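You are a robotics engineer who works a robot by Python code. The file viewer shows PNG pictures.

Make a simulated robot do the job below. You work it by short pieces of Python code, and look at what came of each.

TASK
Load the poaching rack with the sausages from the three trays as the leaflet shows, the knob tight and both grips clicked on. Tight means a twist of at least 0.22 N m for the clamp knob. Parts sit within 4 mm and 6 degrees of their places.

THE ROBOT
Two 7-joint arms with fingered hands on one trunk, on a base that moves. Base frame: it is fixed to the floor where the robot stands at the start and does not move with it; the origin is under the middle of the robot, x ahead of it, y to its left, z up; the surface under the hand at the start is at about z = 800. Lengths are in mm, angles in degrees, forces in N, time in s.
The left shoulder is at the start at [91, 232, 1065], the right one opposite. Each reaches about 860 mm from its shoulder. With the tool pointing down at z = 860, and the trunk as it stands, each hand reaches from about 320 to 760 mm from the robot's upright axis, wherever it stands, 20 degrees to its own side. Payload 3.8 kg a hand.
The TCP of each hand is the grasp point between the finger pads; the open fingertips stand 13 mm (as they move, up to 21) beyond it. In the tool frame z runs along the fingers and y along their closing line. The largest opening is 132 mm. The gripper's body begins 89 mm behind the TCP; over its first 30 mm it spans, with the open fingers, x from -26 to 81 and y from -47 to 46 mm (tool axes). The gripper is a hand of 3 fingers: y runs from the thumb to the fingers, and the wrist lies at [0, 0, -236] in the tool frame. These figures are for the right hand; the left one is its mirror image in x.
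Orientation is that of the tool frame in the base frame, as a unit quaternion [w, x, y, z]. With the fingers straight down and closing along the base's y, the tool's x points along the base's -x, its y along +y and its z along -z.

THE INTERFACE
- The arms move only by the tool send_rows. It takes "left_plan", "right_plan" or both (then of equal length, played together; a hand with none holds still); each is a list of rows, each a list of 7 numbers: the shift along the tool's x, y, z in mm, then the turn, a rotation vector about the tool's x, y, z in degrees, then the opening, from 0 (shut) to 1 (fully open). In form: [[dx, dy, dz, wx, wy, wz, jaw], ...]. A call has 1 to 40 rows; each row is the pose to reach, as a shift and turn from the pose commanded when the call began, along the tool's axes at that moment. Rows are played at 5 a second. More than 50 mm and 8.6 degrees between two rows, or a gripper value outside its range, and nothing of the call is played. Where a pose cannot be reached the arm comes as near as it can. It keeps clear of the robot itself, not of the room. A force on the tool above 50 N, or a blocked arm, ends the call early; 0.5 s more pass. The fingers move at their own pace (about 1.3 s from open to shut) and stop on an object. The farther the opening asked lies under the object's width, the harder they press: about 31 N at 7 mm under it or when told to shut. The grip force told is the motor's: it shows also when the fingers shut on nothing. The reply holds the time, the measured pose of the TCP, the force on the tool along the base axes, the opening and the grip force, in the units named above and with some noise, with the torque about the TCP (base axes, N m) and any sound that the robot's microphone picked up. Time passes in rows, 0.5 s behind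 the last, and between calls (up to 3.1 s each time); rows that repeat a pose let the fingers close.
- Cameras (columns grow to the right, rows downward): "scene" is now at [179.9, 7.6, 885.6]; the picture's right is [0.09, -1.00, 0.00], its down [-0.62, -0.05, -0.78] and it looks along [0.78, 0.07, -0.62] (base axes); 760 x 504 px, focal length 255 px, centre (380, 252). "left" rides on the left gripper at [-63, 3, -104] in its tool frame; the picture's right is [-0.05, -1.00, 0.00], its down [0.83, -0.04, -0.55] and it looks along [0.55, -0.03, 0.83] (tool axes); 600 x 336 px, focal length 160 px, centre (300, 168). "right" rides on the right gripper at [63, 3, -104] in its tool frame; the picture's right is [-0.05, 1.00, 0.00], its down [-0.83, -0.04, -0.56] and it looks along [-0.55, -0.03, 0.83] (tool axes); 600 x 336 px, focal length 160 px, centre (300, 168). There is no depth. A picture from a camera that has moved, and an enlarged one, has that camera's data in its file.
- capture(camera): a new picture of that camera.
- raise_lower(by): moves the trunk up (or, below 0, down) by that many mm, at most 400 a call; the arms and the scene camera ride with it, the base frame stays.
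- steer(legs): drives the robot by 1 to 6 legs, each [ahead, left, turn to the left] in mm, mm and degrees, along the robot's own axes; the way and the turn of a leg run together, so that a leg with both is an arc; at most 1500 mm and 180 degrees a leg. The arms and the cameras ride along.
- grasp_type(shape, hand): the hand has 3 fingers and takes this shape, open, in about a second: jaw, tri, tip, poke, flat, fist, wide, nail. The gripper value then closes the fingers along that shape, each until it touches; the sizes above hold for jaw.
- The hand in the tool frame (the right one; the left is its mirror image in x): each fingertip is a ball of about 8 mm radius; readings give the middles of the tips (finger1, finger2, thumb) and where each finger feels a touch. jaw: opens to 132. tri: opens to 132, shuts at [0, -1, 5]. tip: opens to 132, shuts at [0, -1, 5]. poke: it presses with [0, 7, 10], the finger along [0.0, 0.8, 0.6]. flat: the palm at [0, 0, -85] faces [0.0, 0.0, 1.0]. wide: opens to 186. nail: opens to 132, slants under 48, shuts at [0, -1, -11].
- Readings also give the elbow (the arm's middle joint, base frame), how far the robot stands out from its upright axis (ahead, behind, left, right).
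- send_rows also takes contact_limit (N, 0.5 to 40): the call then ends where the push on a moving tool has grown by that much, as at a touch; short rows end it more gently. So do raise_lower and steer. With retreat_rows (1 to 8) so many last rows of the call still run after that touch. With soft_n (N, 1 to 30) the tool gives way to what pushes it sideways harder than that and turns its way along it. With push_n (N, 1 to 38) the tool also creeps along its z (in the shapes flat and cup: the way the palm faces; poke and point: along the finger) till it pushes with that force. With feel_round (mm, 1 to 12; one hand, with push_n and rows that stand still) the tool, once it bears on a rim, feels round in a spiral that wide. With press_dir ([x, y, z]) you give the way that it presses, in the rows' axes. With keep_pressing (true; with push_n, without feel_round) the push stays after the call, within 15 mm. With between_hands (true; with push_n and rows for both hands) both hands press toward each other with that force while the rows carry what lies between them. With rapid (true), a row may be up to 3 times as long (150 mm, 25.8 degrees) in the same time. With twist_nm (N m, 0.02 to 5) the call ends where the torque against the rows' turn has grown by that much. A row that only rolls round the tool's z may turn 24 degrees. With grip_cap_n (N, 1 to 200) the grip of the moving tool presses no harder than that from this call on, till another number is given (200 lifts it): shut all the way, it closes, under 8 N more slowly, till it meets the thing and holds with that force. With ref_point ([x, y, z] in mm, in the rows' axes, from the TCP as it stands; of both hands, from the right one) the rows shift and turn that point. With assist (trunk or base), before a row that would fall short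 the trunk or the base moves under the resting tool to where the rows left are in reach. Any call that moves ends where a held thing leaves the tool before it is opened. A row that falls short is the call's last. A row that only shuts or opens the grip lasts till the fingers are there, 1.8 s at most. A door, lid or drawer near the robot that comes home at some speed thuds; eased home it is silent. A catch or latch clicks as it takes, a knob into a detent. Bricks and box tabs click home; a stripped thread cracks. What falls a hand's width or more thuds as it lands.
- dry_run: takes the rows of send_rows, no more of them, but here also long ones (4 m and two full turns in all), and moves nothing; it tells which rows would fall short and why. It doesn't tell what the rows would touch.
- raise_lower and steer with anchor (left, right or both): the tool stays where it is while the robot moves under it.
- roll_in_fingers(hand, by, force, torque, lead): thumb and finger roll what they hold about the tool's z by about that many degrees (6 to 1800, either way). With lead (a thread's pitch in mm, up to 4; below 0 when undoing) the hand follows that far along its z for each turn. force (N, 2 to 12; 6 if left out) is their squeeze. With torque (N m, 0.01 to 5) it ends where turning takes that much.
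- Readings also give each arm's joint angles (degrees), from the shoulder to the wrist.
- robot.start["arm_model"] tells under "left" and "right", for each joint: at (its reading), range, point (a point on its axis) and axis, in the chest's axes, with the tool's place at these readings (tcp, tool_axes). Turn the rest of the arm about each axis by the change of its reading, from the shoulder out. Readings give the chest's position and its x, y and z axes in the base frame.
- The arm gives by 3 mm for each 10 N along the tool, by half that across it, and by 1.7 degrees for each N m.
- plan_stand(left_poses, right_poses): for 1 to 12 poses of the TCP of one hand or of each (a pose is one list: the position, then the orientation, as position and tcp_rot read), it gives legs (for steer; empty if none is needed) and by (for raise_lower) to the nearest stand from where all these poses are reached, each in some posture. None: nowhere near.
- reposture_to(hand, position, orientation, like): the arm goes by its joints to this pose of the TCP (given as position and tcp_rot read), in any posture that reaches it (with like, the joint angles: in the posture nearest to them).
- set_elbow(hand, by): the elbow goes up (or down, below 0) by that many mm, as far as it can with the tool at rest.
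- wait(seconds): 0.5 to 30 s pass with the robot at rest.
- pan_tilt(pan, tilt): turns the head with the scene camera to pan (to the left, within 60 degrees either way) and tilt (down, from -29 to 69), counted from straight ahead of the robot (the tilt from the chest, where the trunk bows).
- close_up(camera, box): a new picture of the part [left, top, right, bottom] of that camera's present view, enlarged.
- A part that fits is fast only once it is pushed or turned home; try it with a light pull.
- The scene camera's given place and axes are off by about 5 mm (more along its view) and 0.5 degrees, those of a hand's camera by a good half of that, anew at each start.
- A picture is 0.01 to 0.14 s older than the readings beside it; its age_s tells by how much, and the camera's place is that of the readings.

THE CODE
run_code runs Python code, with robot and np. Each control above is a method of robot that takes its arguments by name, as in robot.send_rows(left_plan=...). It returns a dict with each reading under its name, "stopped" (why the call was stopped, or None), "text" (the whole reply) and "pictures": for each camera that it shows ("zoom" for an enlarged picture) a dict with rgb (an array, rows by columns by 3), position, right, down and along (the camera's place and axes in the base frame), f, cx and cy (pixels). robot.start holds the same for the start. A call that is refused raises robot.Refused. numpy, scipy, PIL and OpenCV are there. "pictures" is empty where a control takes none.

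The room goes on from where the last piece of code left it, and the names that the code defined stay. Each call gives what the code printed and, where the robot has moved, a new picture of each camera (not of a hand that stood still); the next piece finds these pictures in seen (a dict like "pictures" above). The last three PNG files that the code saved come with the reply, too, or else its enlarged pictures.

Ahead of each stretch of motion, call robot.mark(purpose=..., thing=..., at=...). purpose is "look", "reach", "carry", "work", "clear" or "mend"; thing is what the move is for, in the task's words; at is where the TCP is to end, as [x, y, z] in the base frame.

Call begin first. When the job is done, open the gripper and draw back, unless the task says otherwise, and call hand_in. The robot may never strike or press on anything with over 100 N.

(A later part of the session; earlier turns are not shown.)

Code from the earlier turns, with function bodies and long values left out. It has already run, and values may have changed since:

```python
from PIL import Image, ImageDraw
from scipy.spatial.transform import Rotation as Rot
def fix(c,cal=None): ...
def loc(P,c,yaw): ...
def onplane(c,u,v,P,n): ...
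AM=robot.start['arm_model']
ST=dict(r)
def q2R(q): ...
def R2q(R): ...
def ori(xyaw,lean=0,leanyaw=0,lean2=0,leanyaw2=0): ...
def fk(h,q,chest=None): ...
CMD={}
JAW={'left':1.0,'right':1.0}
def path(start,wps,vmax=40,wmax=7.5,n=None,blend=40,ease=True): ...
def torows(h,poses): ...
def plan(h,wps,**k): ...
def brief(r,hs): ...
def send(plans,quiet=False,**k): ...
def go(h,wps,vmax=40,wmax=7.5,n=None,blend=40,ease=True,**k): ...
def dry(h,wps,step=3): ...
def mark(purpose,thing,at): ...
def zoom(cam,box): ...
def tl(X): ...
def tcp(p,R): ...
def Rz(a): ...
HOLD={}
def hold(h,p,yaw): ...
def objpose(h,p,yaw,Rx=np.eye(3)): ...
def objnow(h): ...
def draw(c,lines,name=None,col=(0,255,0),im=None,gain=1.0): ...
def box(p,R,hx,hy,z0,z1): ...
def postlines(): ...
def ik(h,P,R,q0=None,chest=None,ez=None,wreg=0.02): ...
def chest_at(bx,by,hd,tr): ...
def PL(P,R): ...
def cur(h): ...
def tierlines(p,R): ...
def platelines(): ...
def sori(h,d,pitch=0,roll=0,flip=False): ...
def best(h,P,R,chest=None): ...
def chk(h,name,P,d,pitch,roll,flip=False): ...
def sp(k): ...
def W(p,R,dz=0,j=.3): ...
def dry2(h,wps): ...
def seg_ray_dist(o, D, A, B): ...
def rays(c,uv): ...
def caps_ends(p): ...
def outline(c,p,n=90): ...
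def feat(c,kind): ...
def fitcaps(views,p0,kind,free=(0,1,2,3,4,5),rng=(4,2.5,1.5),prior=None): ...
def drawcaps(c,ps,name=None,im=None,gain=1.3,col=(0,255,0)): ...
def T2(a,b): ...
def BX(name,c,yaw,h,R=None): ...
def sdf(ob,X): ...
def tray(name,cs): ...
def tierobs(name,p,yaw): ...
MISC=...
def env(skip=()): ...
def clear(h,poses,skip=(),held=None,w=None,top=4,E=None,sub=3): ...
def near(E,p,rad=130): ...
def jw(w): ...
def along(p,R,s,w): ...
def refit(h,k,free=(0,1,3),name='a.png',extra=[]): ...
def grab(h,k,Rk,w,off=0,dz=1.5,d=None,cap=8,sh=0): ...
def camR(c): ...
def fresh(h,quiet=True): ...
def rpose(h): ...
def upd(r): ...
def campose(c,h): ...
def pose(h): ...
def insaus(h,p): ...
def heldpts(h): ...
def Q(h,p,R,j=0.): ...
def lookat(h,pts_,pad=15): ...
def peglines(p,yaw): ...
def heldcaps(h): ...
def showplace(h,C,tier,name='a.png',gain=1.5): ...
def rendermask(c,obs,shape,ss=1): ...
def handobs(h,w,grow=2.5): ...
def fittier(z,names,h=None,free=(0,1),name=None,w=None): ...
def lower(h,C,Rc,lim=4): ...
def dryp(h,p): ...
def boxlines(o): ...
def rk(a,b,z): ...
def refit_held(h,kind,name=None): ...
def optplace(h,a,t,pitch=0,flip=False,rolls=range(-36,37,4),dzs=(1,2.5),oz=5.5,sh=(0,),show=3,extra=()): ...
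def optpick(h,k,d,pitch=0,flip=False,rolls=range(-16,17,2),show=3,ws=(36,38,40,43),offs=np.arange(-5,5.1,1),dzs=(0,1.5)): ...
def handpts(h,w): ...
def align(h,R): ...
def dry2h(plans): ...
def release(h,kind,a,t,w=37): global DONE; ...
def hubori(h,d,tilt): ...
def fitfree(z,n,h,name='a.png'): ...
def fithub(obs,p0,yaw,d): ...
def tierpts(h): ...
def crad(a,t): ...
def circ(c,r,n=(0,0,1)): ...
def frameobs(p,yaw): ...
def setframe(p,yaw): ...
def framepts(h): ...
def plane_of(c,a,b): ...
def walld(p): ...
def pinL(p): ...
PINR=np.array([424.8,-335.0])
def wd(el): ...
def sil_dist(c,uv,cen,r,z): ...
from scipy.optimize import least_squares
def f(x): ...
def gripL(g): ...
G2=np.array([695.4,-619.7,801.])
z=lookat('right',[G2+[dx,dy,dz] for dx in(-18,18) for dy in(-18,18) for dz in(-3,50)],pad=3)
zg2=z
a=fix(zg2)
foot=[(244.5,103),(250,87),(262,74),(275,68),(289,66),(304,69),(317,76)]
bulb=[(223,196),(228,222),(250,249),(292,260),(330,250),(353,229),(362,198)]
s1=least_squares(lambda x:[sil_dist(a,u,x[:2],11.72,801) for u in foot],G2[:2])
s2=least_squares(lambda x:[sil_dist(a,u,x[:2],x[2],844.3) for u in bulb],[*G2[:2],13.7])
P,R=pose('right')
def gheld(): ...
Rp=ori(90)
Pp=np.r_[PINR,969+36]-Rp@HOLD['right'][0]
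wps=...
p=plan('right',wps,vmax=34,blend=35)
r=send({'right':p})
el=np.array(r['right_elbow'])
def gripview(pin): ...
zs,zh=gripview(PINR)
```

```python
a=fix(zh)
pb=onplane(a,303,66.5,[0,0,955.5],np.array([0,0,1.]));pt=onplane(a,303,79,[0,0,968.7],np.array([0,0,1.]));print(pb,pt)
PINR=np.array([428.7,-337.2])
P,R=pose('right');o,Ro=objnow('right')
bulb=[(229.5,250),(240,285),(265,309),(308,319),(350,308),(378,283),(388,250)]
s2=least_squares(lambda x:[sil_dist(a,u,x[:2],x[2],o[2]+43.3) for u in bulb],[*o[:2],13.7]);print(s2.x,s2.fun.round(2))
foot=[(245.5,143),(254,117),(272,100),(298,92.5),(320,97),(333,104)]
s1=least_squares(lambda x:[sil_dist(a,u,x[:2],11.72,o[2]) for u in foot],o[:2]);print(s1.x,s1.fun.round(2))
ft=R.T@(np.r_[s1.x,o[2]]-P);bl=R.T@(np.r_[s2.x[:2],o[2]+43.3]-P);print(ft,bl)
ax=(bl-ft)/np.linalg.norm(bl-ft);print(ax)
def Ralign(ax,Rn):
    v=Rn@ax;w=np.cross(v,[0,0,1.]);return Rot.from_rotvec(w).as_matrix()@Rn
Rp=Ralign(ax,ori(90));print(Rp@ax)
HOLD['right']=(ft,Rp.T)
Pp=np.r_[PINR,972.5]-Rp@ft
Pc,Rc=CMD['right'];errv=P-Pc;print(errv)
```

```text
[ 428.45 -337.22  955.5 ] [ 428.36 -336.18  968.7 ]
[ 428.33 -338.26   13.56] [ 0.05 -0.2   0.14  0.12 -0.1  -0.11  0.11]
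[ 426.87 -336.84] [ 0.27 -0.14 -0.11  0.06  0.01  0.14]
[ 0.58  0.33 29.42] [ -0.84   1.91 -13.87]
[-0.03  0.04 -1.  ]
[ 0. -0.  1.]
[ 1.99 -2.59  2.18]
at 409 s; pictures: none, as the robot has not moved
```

```python
PINR=np.array([428.6,-337.0])
ax=np.array([-0.018,0.036,-1]);ax/=np.linalg.norm(ax)
Rp=Ralign(ax,ori(90));ft=np.array([0.4,0.33,29.4]);HOLD['right']=(ft,Rp.T)
Pp=np.r_[PINR,972.5]-Rp@ft-np.array([0.6*errv[0],0.6*errv[1],0])
mark('carry','grip',Pp)
r=go('right',[(Pp,Rp,0.)],vmax=10,contact_limit=5)
zs,zh=gripview(PINR)
```

```text
t=410.7 stopped=None
 right: pos [425.5, -334.0, 1002.5] F [0.0, 0.3, -0.8] M [-0.03, 0.0, 0.0] w 12.0 gf 20.1 q [69.5, 92.6, -43.3, 142.2, 103.0, -91.1, 101.4]
 right joints allow a turn about the tool's z of: [70.0, -270.0] | right_touch: [[8.1, 9.1, 5.1], [-8.2, 9.3, 5.9], [-0.1, -9.4, 4.2]]
  err right [-1.2  1.7  0.8] [ 0.3  0.4 -0.1]
grip bottom [ 426.03 -333.58  973.33] pin [ 428.6 -337. ]
at 411 s; pictures: scene, right, a.png, b.png
```

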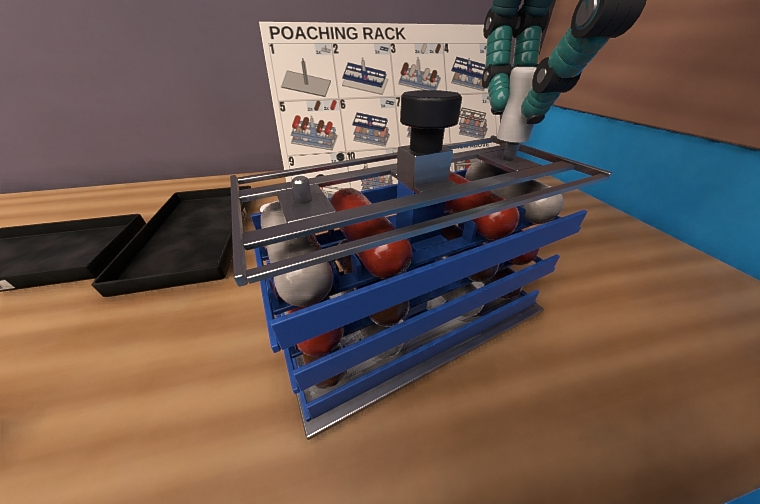

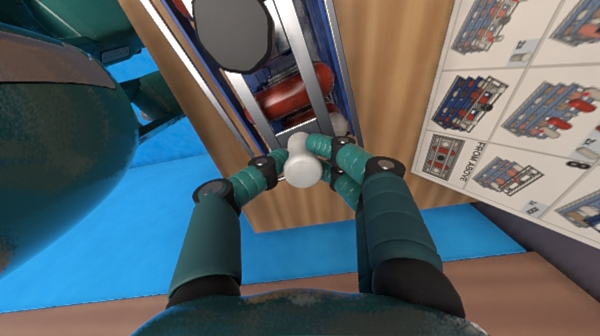

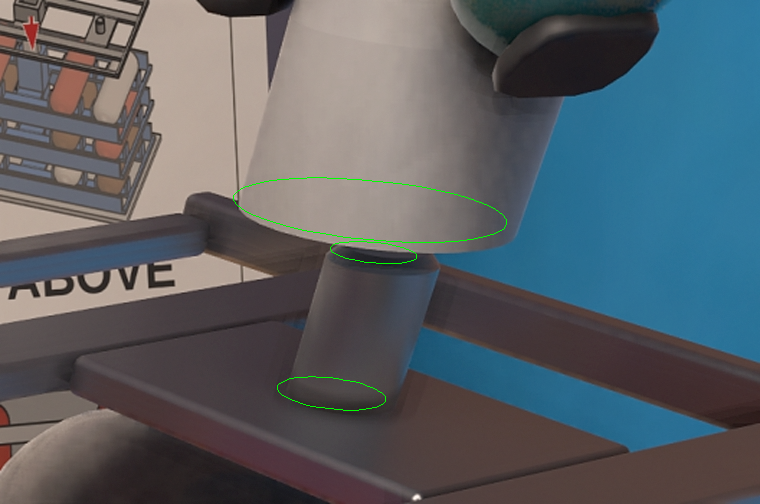

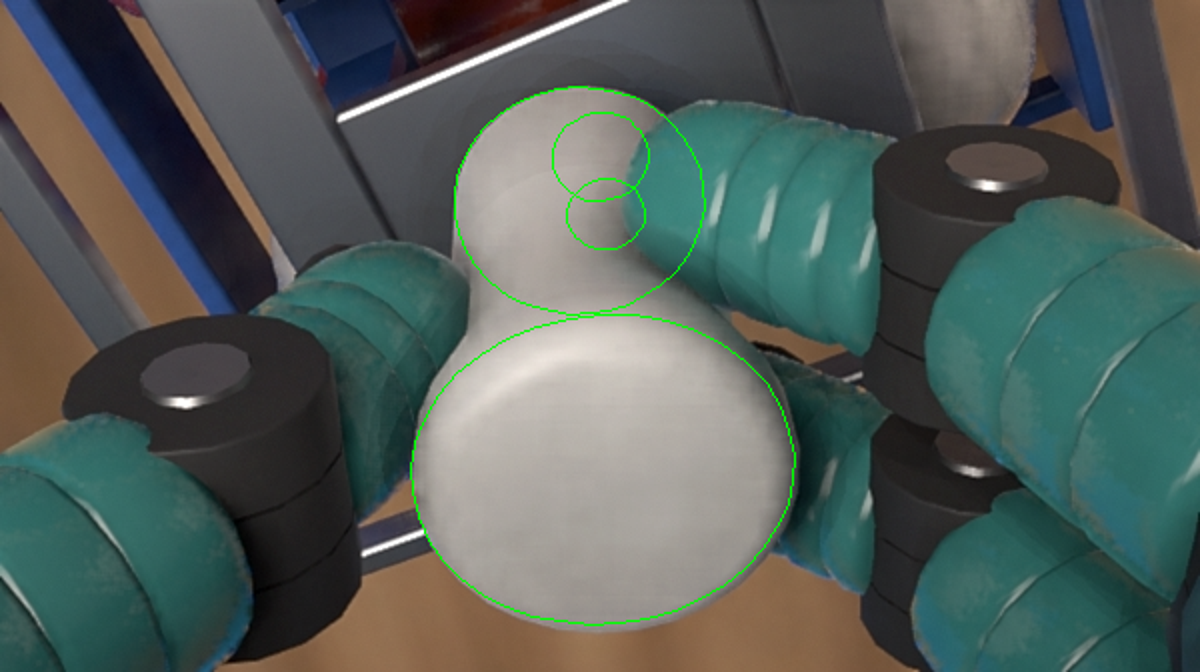

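```python
Pc,Rc=CMD['right']
P1=Pc+np.array([2.4,-3.6,-1.5])
r=send({'right':[(Pc+(P1-Pc)*k,Rc,0.) for k in (0.5,1,1)]})
zs,zh=gripview(PINR)
```

```text
t=411.3 stopped=None
 right: pos [428.8, -339.9, 998.7] F [0.4, 0.4, 0.1] M [0.02, 0.01, -0.01] w 12.0 gf 19.4 q [68.4, 94.0, -43.4, 142.4, 102.2, -90.1, 100.2]
 right joints allow a turn about the tool's z of: [70.0, -270.0] | right_touch: [[7.1, 9.5, 4.8], [-7.9, 10.2, 6.2], [0.4, -9.9, 4.5]]
  err right [ 0.8  0.  -1.5] [ 0.3 -0.1  0.1]
grip bottom [ 430.66 -338.87  969.54] pin [ 428.6 -337. ]
at 411 s; pictures: scene, right, a.png, b.png
```

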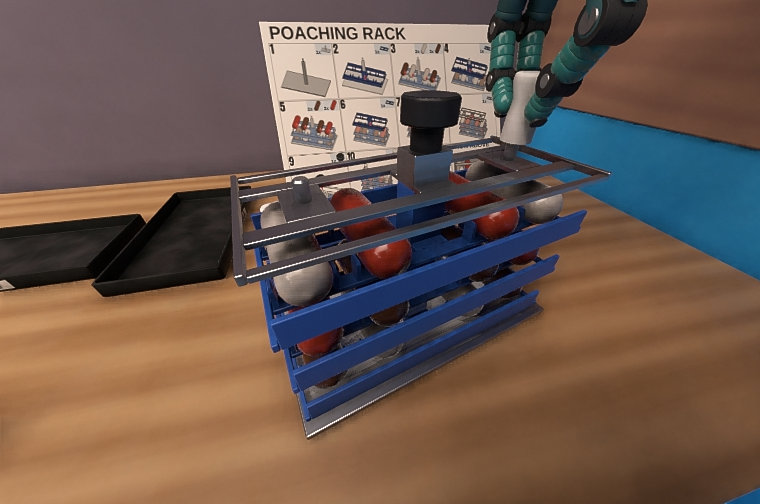

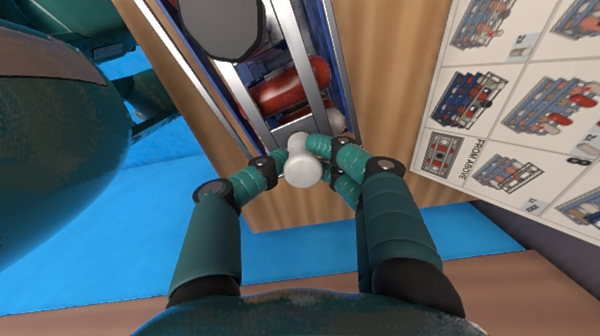

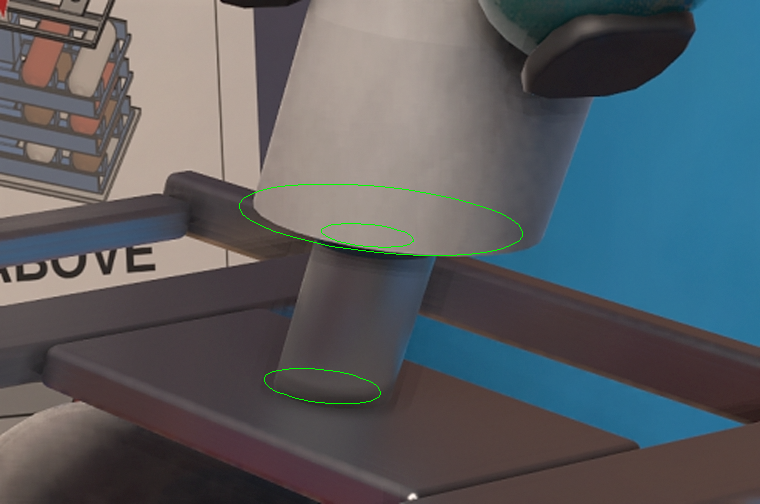

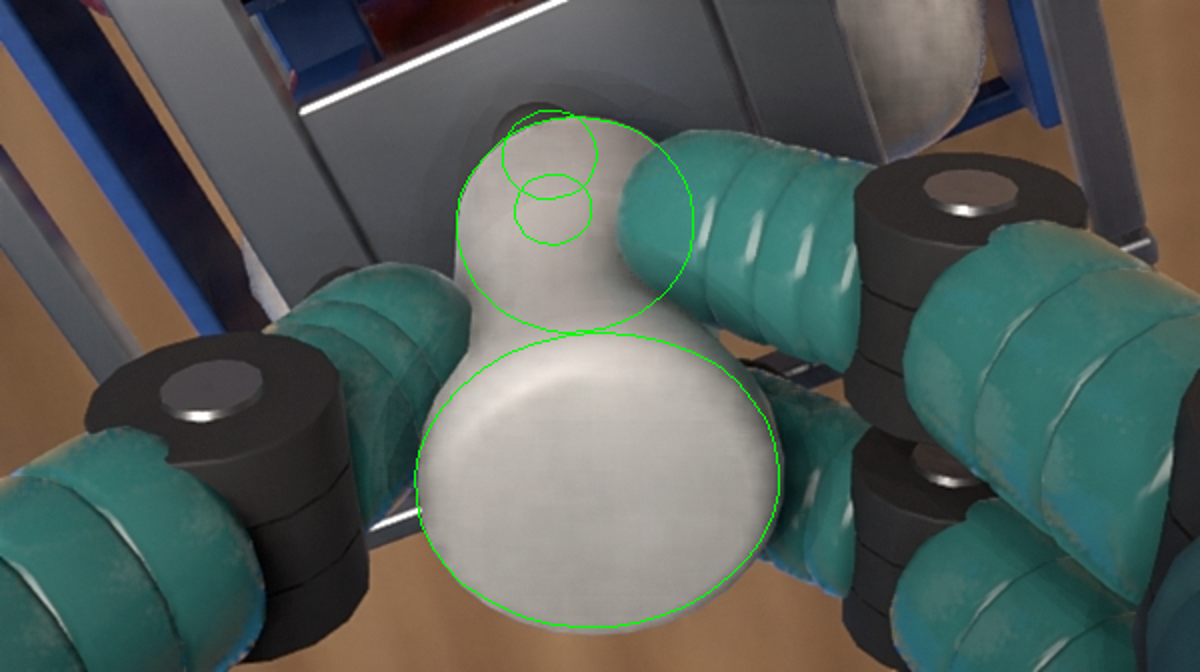

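```python
P,R=pose('right')
d=R.T@np.array([-1.6,1.5,0]);dn=[float(x) for x in R.T@np.array([0,0,-1.])]
mark('work','grip',np.r_[PINR,985])
rows=[[*map(float,d*k),0,0,0,0.0] for k in [0.5,1,1,1,1,1]]
r=upd(robot.send_rows(right_plan=rows,push_n=3,press_dir=dn));CMD.pop('right',None);brief(r,['right'])
zs,zh=gripview(PINR)
```

```text
t=412.7 stopped=None
 right: pos [427.0, -338.2, 998.9] F [0.2, -0.9, 2.4] M [0.0, -0.04, -0.02] w 12.0 gf 27.9 q [68.7, 93.5, -43.4, 142.7, 102.1, -90.4, 100.9]
 right joints allow a turn about the tool's z of: [70.0, -270.0] | left_mean force: [-0.08, -0.08, -0.15] | right_mean force: [0.98, -0.87, 2.68] | right_touch: [[7.1, 9.4, 7.5], [-7.9, 8.8, 5.6], [-0.3, -9.8, 3.5]]
grip bottom [ 429.89 -337.39  969.35] pin [ 428.6 -337. ]
at 413 s; pictures: scene, a.png, b.png
```

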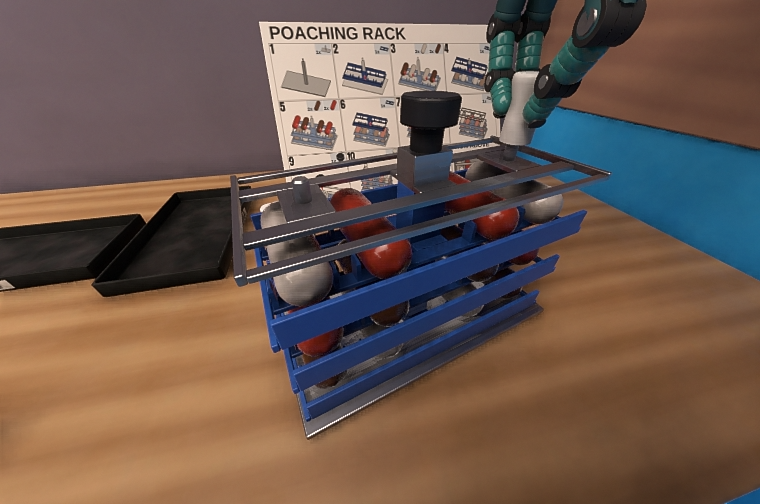

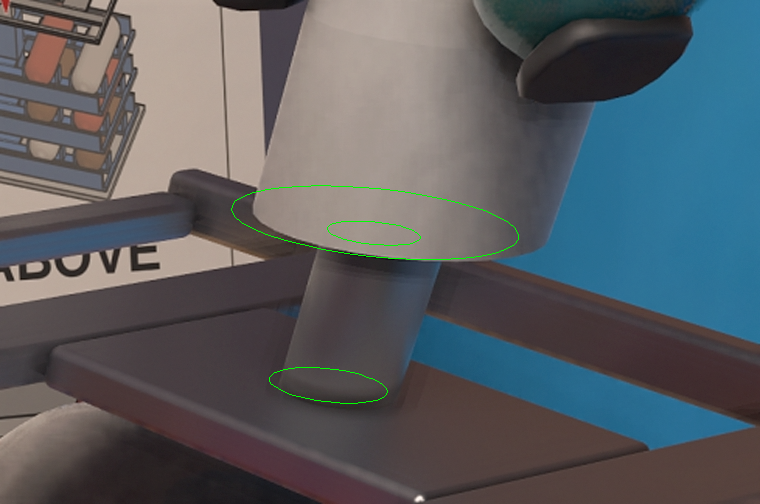

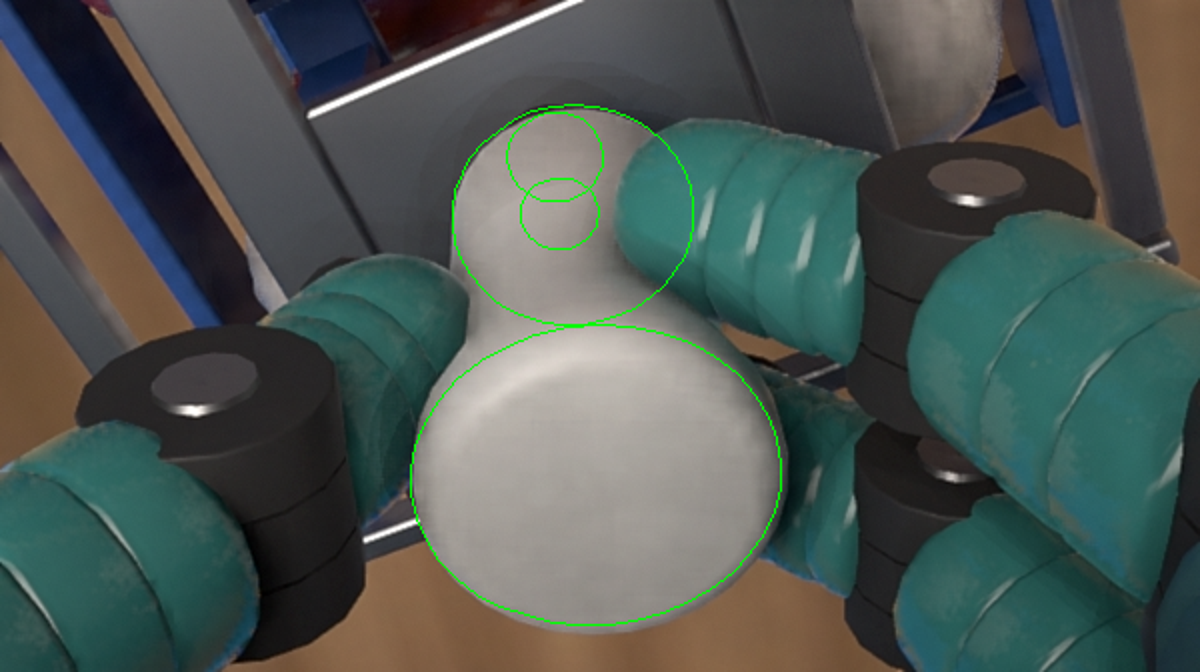

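```python
P,R=pose('right')
d=R.T@np.array([-1.2,1.9,0])
rows=[[*map(float,d*k),0,0,0,0.0] for k in [0.33,0.66,1,1,1,1,1]]
r=upd(robot.send_rows(right_plan=rows,push_n=3,press_dir=dn));CMD.pop('right',None);brief(r,['right'])
zs,zh=gripview(PINR)
```

```text
t=414.4 stopped=None
 right: pos [426.0, -334.8, 993.6] F [1.0, -0.3, -0.4] M [-0.01, -0.01, 0.01] w 12.5 gf 19.1 q [68.3, 92.7, -43.9, 143.0, 101.1, -90.2, 101.7]
 right joints allow a turn about the tool's z of: [70.0, -270.0] | left_mean force: [-0.03, 0.16, 0.14] | right_mean force: [0.0, 0.33, -0.05] | right_touch: [[7.2, 9.3, 6.0], [-7.6, 9.1, 6.3], [-0.1, -9.8, 3.7]]
grip bottom [ 427.72 -335.69  963.95] pin [ 428.6 -337. ]
at 414 s; pictures: scene, right, a.png, b.png
```

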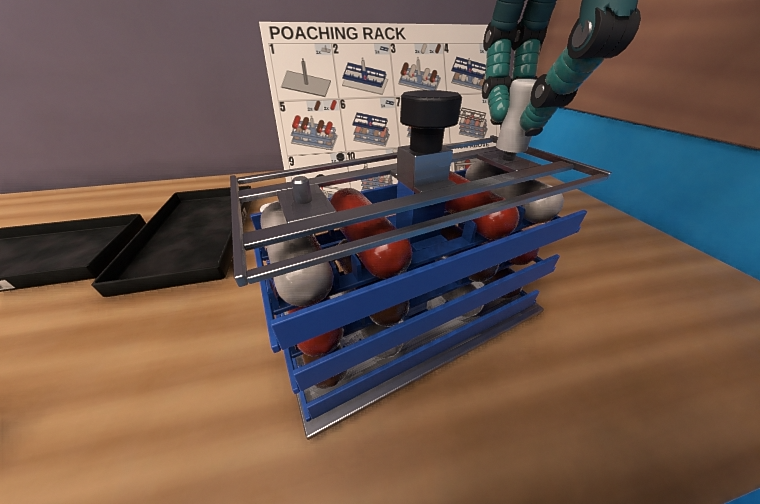

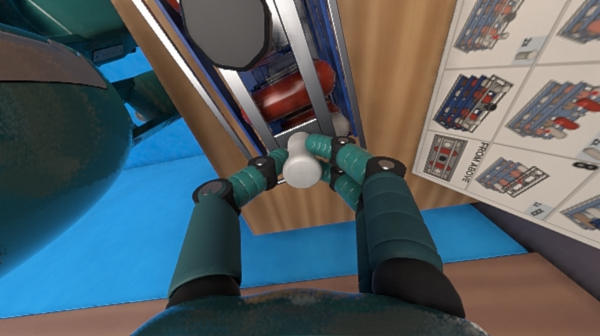

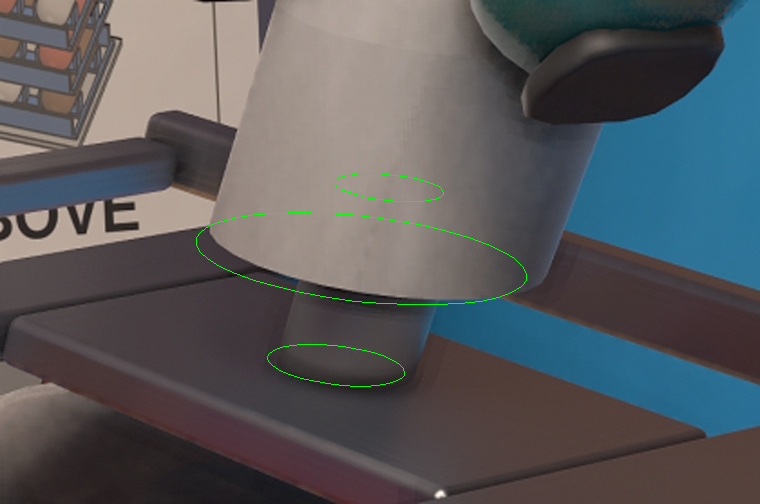

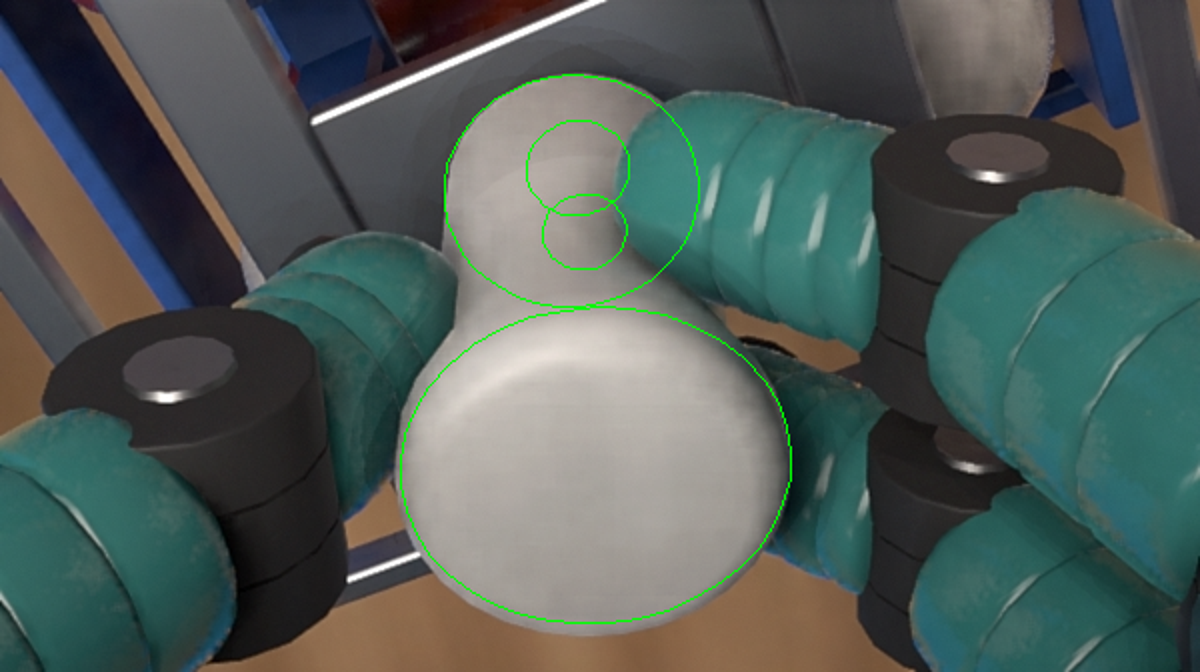

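```python
P,R=pose('right');dn=[float(x) for x in R.T@np.array([0,0,-1.])]
print(robot.dry_run(right_plan=[[*[16*x for x in dn],0,0,0,0.0]])['text'].split('\n')[0]); print(AM['right']['range'])
rows=[[0,0,0,0,0,0,0.0]]*9
r=upd(robot.send_rows(right_plan=rows,push_n=15,press_dir=dn,grip_cap_n=200));CMD.pop('right',None);brief(r,['right'])
zs,zh=gripview(PINR)
```

```text
every row is in reach
[[-66.0, 170.0], [-23.0, 147.0], [-147.0, 147.0], [2.0, 144.0], [-164.0, 164.0], [-115.0, 115.0], [-172.0, 172.0]]
t=416.4 stopped=None
 right: pos [425.8, -334.5, 983.7] F [-1.1, -0.3, 13.4] M [-0.04, 0.05, 0.02] w 12.7 gf 31.3 q [67.1, 91.9, -44.8, 143.4, 98.7, -89.8, 102.3]
 right joints allow a turn about the tool's z of: [70.0, -270.0] | heard: snap | left_mean force: [-0.03, -0.06, 0.05] | right_mean force: [-0.08, -0.18, 10.58] | right_touch: [[7.6, 8.9, 5.6], [-8.4, 9.5, 5.6], [0.2, -9.2, 3.6]]
grip bottom [ 427.25 -334.63  954.63] pin [ 428.6 -337. ]
at 416 s; pictures: scene, right, a.png, b.png
```

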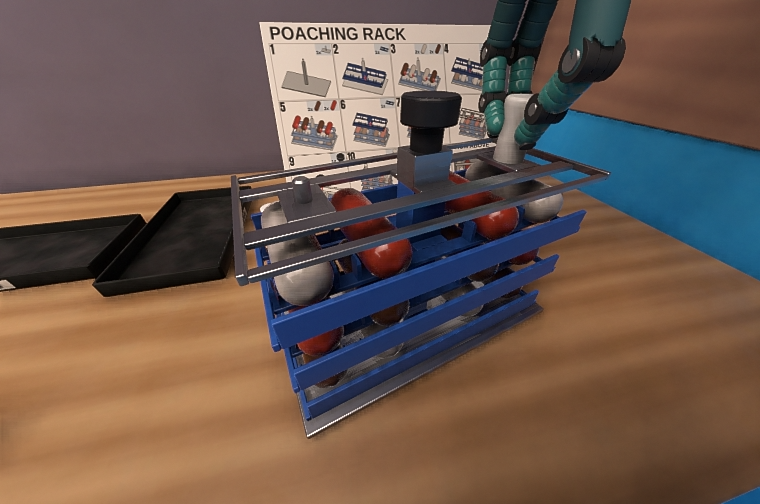

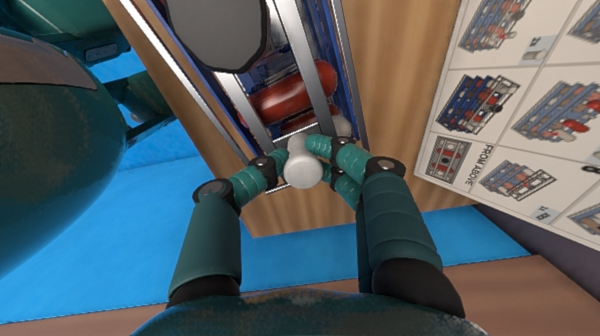

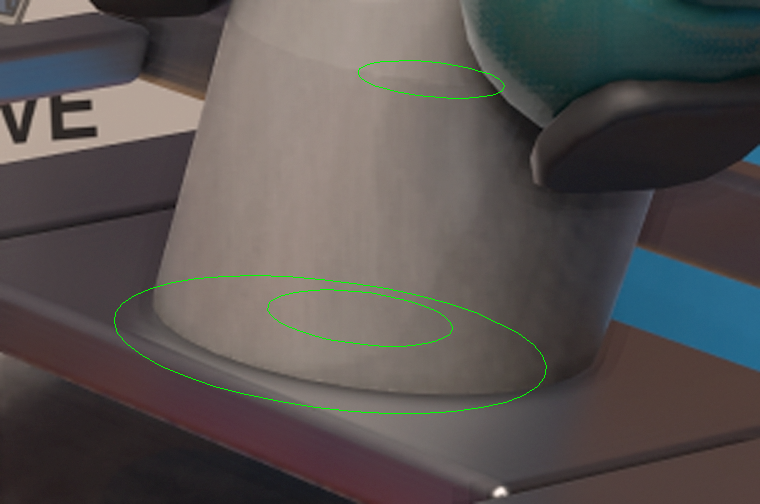

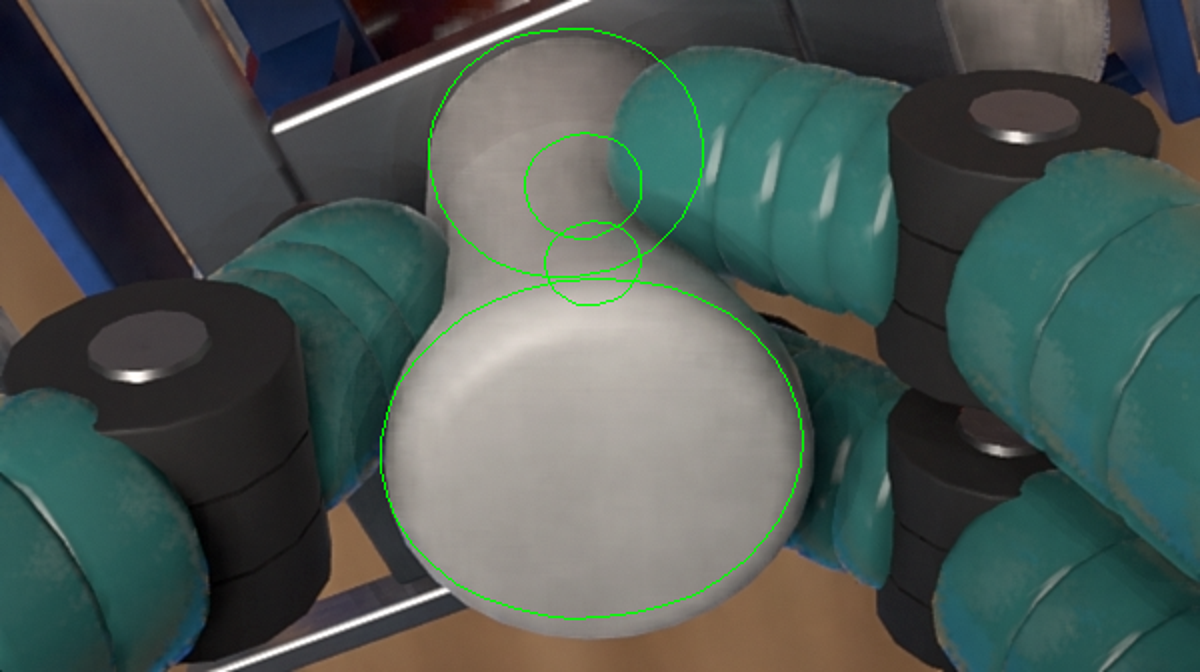

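```python
def lightpull(target=-3.0):
    for it in range(3):
        P,R=pose('right');up=R.T@np.array([0,0,1.])
        F=ST['right_contact_force'][2] if it==0 else ST['right_mean force'][2]
        if it and F<target+1.0: break
        d=min(3.5 if it==0 else 2.5,(F-target)*0.33)
        rows=[[*map(float,up*d*k),0,0,0,0.0] for k in (0.5,1,1,1)]
        r=upd(robot.send_rows(right_plan=rows));CMD.pop('right',None);print('up',round(d,1));brief(r,['right'])
        if r['stopped']: break
mark('work','grip',pose('right')[0]+[0,0,1.5])
lightpull()
zs,zh=gripview(PINR)
```

```text
up 3.5
t=417.3 stopped=None
 right: pos [426.0, -334.5, 984.1] F [-2.1, -0.7, 5.3] M [-0.05, 0.05, -0.02] w 12.6 gf 30.7 q [67.3, 91.8, -44.7, 143.2, 99.0, -90.0, 102.2]
 right joints allow a turn about the tool's z of: [70.0, -270.0] | left_mean force: [-0.17, 0.17, 0.25] | right_mean force: [-1.57, 0.04, 5.92] | right_touch: [[8.7, 8.7, 6.5], [-8.9, 10.5, 5.9], [-0.2, -9.6, 4.3]]
up 2.5
t=418.2 stopped=None
 right: pos [425.5, -335.1, 984.5] F [-0.4, 2.1, -1.2] M [0.01, 0.09, -0.02] w 12.1 gf 30.5 q [67.2, 92.0, -44.6, 143.4, 99.1, -89.8, 102.2]
 right joints allow a turn about the tool's z of: [70.0, -270.0] | left_mean force: [0.15, 0.01, 0.06] | right_mean force: [-0.06, 2.19, -0.36] | right_touch: [[8.3, 8.8, 6.6], [-9.0, 10.3, 5.4], [0.7, -10.6, 4.3]]
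up 0.9
t=419.1 stopped=None
 right: pos [425.5, -335.0, 984.7] F [-0.5, 1.0, -3.8] M [-0.02, 0.03, 0.01] w 12.1 gf 30.8 q [67.4, 91.8, -44.7, 143.3, 99.2, -90.1, 102.3]
 right joints allow a turn about the tool's z of: [70.0, -270.0] | left_mean force: [-0.19, -0.1, -0.32] | right_mean force: [-0.14, 1.31, -3.11] | right_touch: [[8.0, 8.7, 6.3], [-8.7, 11.1, 6.0], [-0.2, -10.0, 4.0]]
grip bottom [ 426.3  -336.28  955.34] pin [ 428.6 -337. ]
at 419 s; pictures: scene, a.png, b.png
```

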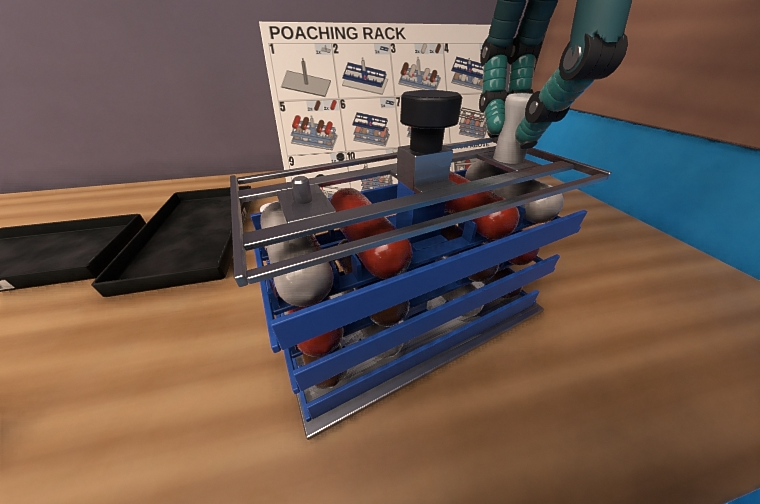

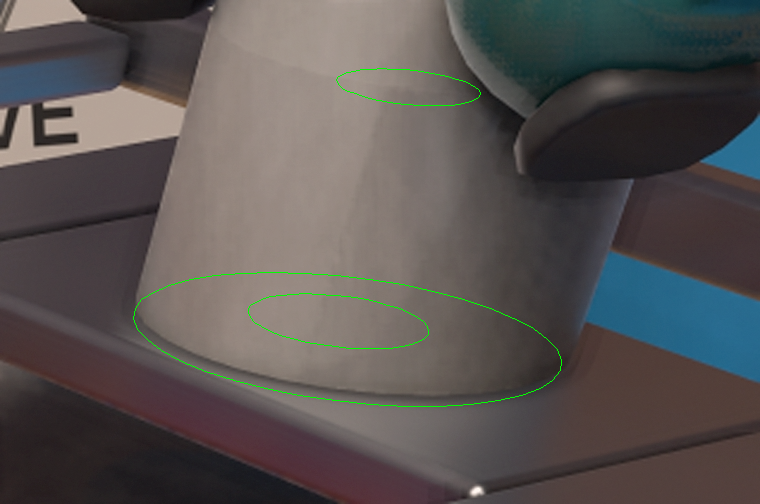

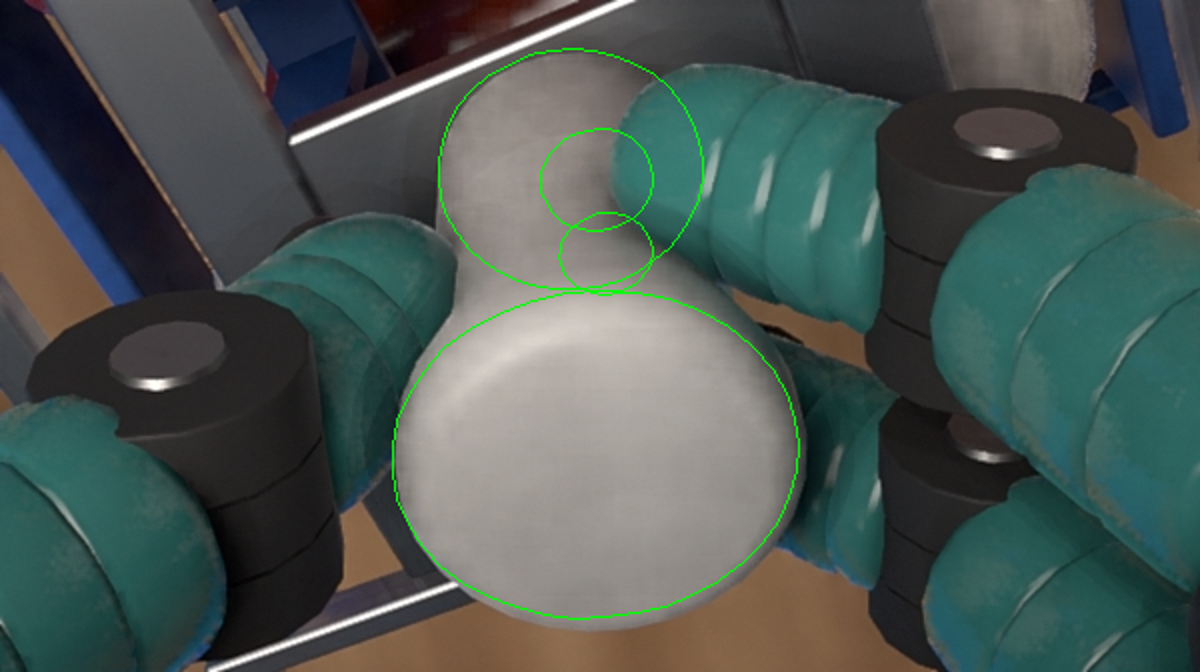

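```python
P0,R0=pose('right')
MISC['gR']=('cap','gR',np.array([427.5,-336.3,965.]),np.array([427.5,-336.3,990.]),13.7)
j=jw(44)
G1=np.array([578,-73,801.])
MISC['g1']=('cap','g1',G1+[0,0,4],G1+[0,0,34],13.7)
for yw in (90,100,110,120): print(yw,clear('right',[(G1+[0,0,30],ori(yw),j)],skip=('g1','table'),top=3))
hov=np.array([573,-76,900.])
wps=[(P0+[0,0,58],ori(91),j),(np.array([520,-215,1035.]),ori(97),j),(np.array([568,-90,960.]),ori(104),j),(hov,ori(105),j)]
p=plan('right',wps,vmax=34,blend=28)
p=[(a,b,j) for a,b,_ in p]
print(len(p),clear('right',p,top=5));print(clear('right',p[3:],top=3));dryp('right',p)
def segd(a,b,p):
    t=np.clip((p-a)@(b-a)/((b-a)@(b-a)),0,1);return np.linalg.norm(a+t*(b-a)-p)
for P_,R_,_ in p[5::3]+[p[-1],(G1+[0,0,30],ori(105),0)]:
    o=[]
    for ez in [1000,1080,1160]:
        q,e,ea,el=ik('right',P_,R_,[75,50,-55,100,90,-90,70],ez=ez,wreg=0.002);w=P_-236*R_[:,2]
        o.append((el.round(0).tolist(),round(e,1),int(segd(el,w,np.array([427.5,-336.3,1002]))),int(segd(el,w,np.array([398,-255,1004])))))
    print(P_.round(0),o)
```

```text
90 [(20.3, 'leaflet', 'f21.0', 831), (27.1, 'lbase', 'nail', 831), (38.4, 'Rtwall', 'f10.0', 831)]
100 [(23.5, 'leaflet', 'f21.0', 831), (28.3, 'lbase', 'nail', 831), (33.1, 'Rtwall', 'f10.0', 831)]
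110 [(28.1, 'Rtwall', 'f10.0', 831), (29.0, 'leaflet', 'f20.75', 831), (31.5, 'lbase', 'nail', 831)]
120 [(23.3, 'Rtwall', 'f10.25', 831), (29.4, 'Rtfloor', 'nail', 831), (33.3, 'leaflet', 'f20.0', 831)]
16 [(8.3, 'gR', 'f20.0', 992), (20.0, 'Frail', 'nail', 992), (21.2, 'Fpin', 'f10.0', 992), (24.1, 'Fpad', 'nail', 992), (24.2, 'Fside', 'nail', 992)]
[(31.2, 'gR', 'th0.0', 1041), (34.7, 'knob', 'nail', 1039), (44.1, 'g1', 'f10.0', 900)]
dry: every row is in reach
[ 476. -271. 1039.] [([491.0, -549.0, 1112.0], 9.3, 210, 255), ([497.0, -544.0, 1130.0], 4.2, 219, 260), ([499.0, -546.0, 1160.0], 0.0, 234, 269)]
[ 528. -195. 1023.] [([507.0, -476.0, 1104.0], 8.7, 178, 227), ([512.0, -471.0, 1123.0], 3.6, 189, 235), ([515.0, -477.0, 1160.0], 0.0, 215, 252)]
[ 558. -117.  976.] [([498.0, -394.0, 1075.0], 6.2, 116, 170), ([503.0, -388.0, 1092.0], 1.0, 128, 179), ([517.0, -409.0, 1160.0], 0.0, 192, 225)]
[572. -78. 909.] [([465.0, -339.0, 1029.0], 2.4, 46, 103), ([493.0, -359.0, 1080.0], 0.0, 104, 149), ([511.0, -371.0, 1160.0], 0.0, 180, 202)]
[573. -76. 900.] [([460.0, -334.0, 1023.0], 1.9, 38, 94), ([493.0, -359.0, 1080.0], 0.0, 104, 148), ([510.0, -368.0, 1160.0], 0.0, 179, 199)]
[578. -73. 831.] [([445.0, -332.0, 1000.0], 0.0, 17, 76), ([493.0, -360.0, 1080.0], 0.0, 104, 141), ([506.0, -348.0, 1160.0], 0.0, 171, 181)]
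at 419 s; pictures: scene
```

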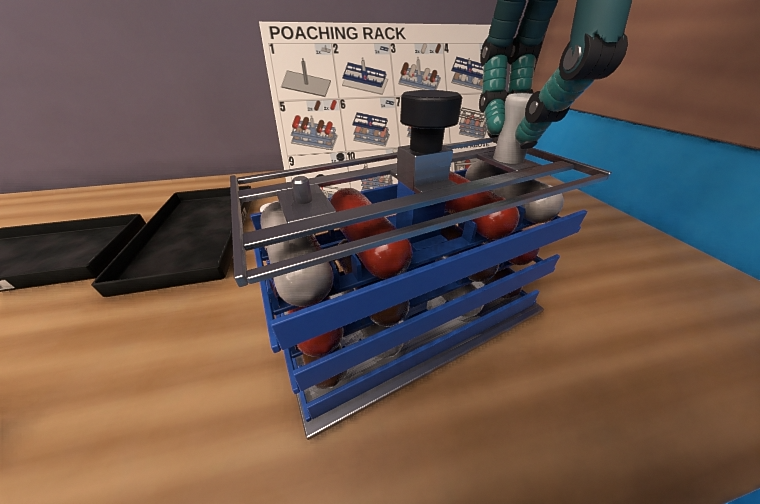

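```python
q=np.array(ST['right_joint angles']);print(ST['right_elbow'])
for P_,R_,_ in p+[(G1+[0,0,30],ori(105),0)]:
    q,e,ea,el=ik('right',P_,R_,q)
    if P_[2]<980 and P_[1]>-200: print(P_.round(0),q.round(0),el.round(0))
mark('clear','grip',P0+[0,0,58])
r=upd(robot.send_rows(right_plan=[[0,0,0,0,0,0,float(j)]]));JAW['right']=j;CMD.pop('right',None);brief(r,['right'])
P0,R0=pose('right')
wps=[(P0+[0,0,58],ori(91),j),(np.array([520,-215,1035.]),ori(97),j),(np.array([568,-90,960.]),ori(104),j),(hov,ori(105),j)]
p=plan('right',wps,vmax=34,blend=28)
mark('reach','grip',G1+[0,0,30])
r=send({'right':p})
print(r['right_elbow'])
z=lookat('right',[G1+[dx,dy,dz] for dx in(-22,22) for dy in(-22,22) for dz in(-3,52)],pad=3);zg1=z
draw(z,gripL(G1),'a.png',gain=1.0)
Image.fromarray(z['rgb']).resize((1200,672),Image.BICUBIC).save('b.png')
```

```text
[451.4, -629.4, 1221.4]
[ 558. -117.  976.] [ 86.  51. -58.  89.  86. -99.  75.] [ 517. -410. 1166.]
[566. -95. 958.] [ 86.  46. -60.  83.  84. -98.  72.] [ 514. -387. 1158.]
[570. -83. 931.] [ 85.  44. -61.  79.  82. -95.  70.] [ 511. -375. 1145.]
[572. -78. 909.] [ 84.  42. -62.  77.  81. -93.  68.] [ 508. -370. 1135.]
[573. -76. 900.] [ 84.  41. -63.  76.  80. -92.  68.] [ 507. -368. 1131.]
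[578. -73. 831.] [ 79.  38. -65.  71.  76. -86.  65.] [ 498. -360. 1098.]
t=420.3 stopped=None
 right: pos [425.0, -336.2, 985.0] F [0.3, -0.1, -0.2] M [0.0, 0.0, 0.01] w 45.1 gf 0.0 q [67.5, 91.9, -44.6, 143.3, 99.3, -90.1, 102.3]
 right joints allow a turn about the tool's z of: [70.0, -270.0] | left_mean force: [0.09, -0.21, -0.08] | right_mean force: [-0.07, 0.64, -1.11]
t=423.8 stopped=None
 right: pos [572.3, -76.7, 898.5] F [0.3, -0.1, -0.6] M [-0.03, -0.03, -0.01] w 44.6 gf 0.0 q [83.6, 41.5, -63.9, 75.9, 81.2, -90.9, 67.5]
 right joints allow a turn about the tool's z of: [100.0, -240.0]
  err right [-0.2 -1.2 -0.6] [-0.   0.1  0.1]
[505.3, -372.8, 1134.8]
at 424 s; pictures: scene, right, a.png, b.png
```

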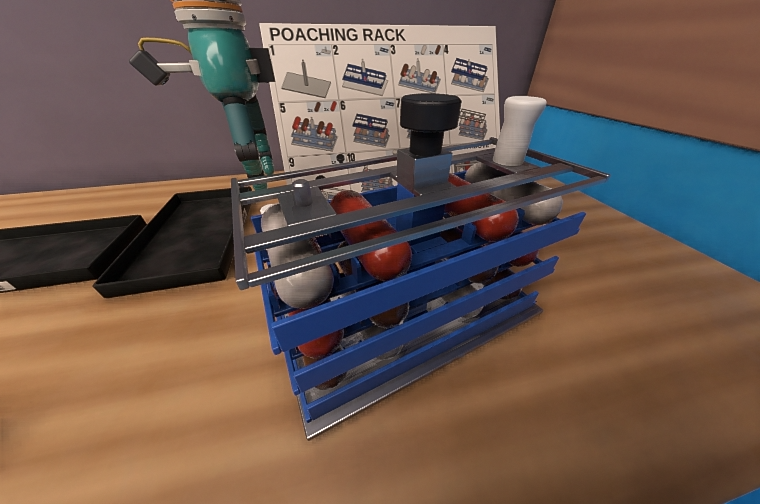

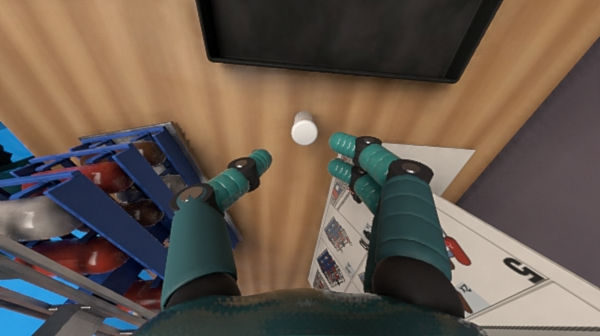

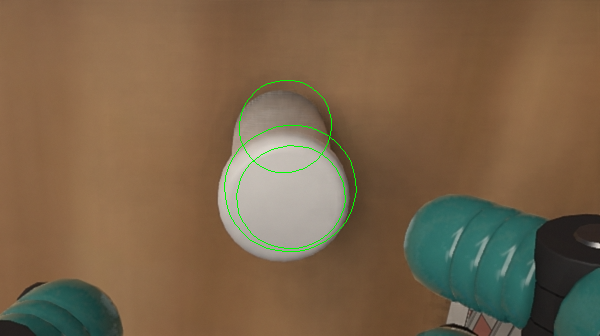

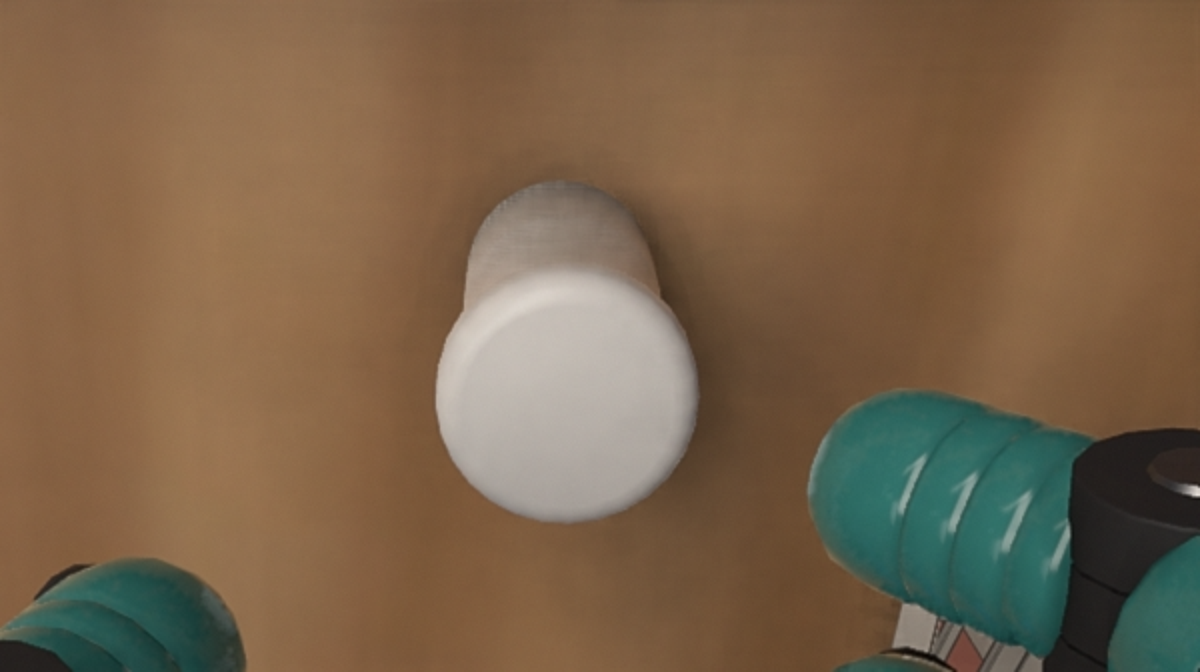

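```python
a=fix(zg1)
foot=[(234,128),(242,109),(258,96),(281,90),(302,96),(318,109),(326,126)]
bulb=[(218,196),(226,228),(250,252),(283,261),(318,251),(342,226),(349.5,195)]
s1=least_squares(lambda x:[sil_dist(a,u,x[:2],11.72,801) for u in foot],G1[:2]);print(s1.x,s1.fun.round(2))
s2=least_squares(lambda x:[sil_dist(a,u,x[:2],x[2],844.5) for u in bulb],[*G1[:2],13.7]);print(s2.x,s2.fun.round(2))
G1=np.r_[(s1.x+s2.x[:2])/2,801.];print(G1)
Rg1=ori(105)
Pg=np.array([G1[0],G1[1],826.])-Rg1@np.array([0,1.2,4.7])
mark('reach','grip',Pg)
MISC['g1']=('cap','g1',G1+[0,0,4],G1+[0,0,34],13.7)
p=plan('right',[(Pg+[0,0,38],Rg1,j),(Pg,Rg1,jw(42))],vmax=16,blend=15)
print(len(p),clear('right',p,top=4))
r=send({'right':p});print(r['right_elbow'])
P,R=pose('right');print('grip in tool',R.T@(G1+[0,0,25]-P))
z=lookat('right',[G1+[dx,dy,dz] for dx in(-18,18) for dy in(-18,18) for dz in(-3,50)],pad=3);zg1=z
draw(z,gripL(G1),'a.png',gain=1.0)
```

```text
[576.97 -75.51] [ 0.15  0.16 -0.07 -0.03 -0.16  0.08  0.26]
[577.01 -75.32  13.74] [ 0.05 -0.06 -0.04  0.08 -0.   -0.03  0.01]
[576.99 -75.41 801.  ]
7 [(8.4, 'g1', 'th0.0', 831), (14.2, 'table', 'nail', 831), (25.9, 'leaflet', 'f21.0', 831), (30.3, 'lbase', 'nail', 831)]
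t=425.5 stopped=None
 right: pos [575.1, -74.3, 831.3] F [-1.1, 0.0, -0.6] M [-0.01, 0.04, 0.01] w 41.3 gf 0.1 q [79.6, 38.4, -67.2, 71.4, 78.0, -84.2, 65.5]
 right joints allow a turn about the tool's z of: [110.0, -230.0]
  err right [-0.4  0.6  0.2] [0.1 0.2 0.1]
[501.2, -364.1, 1105.1]
grip in tool [-0.73  1.43  4.92]
at 426 s; pictures: scene, right, a.png
```

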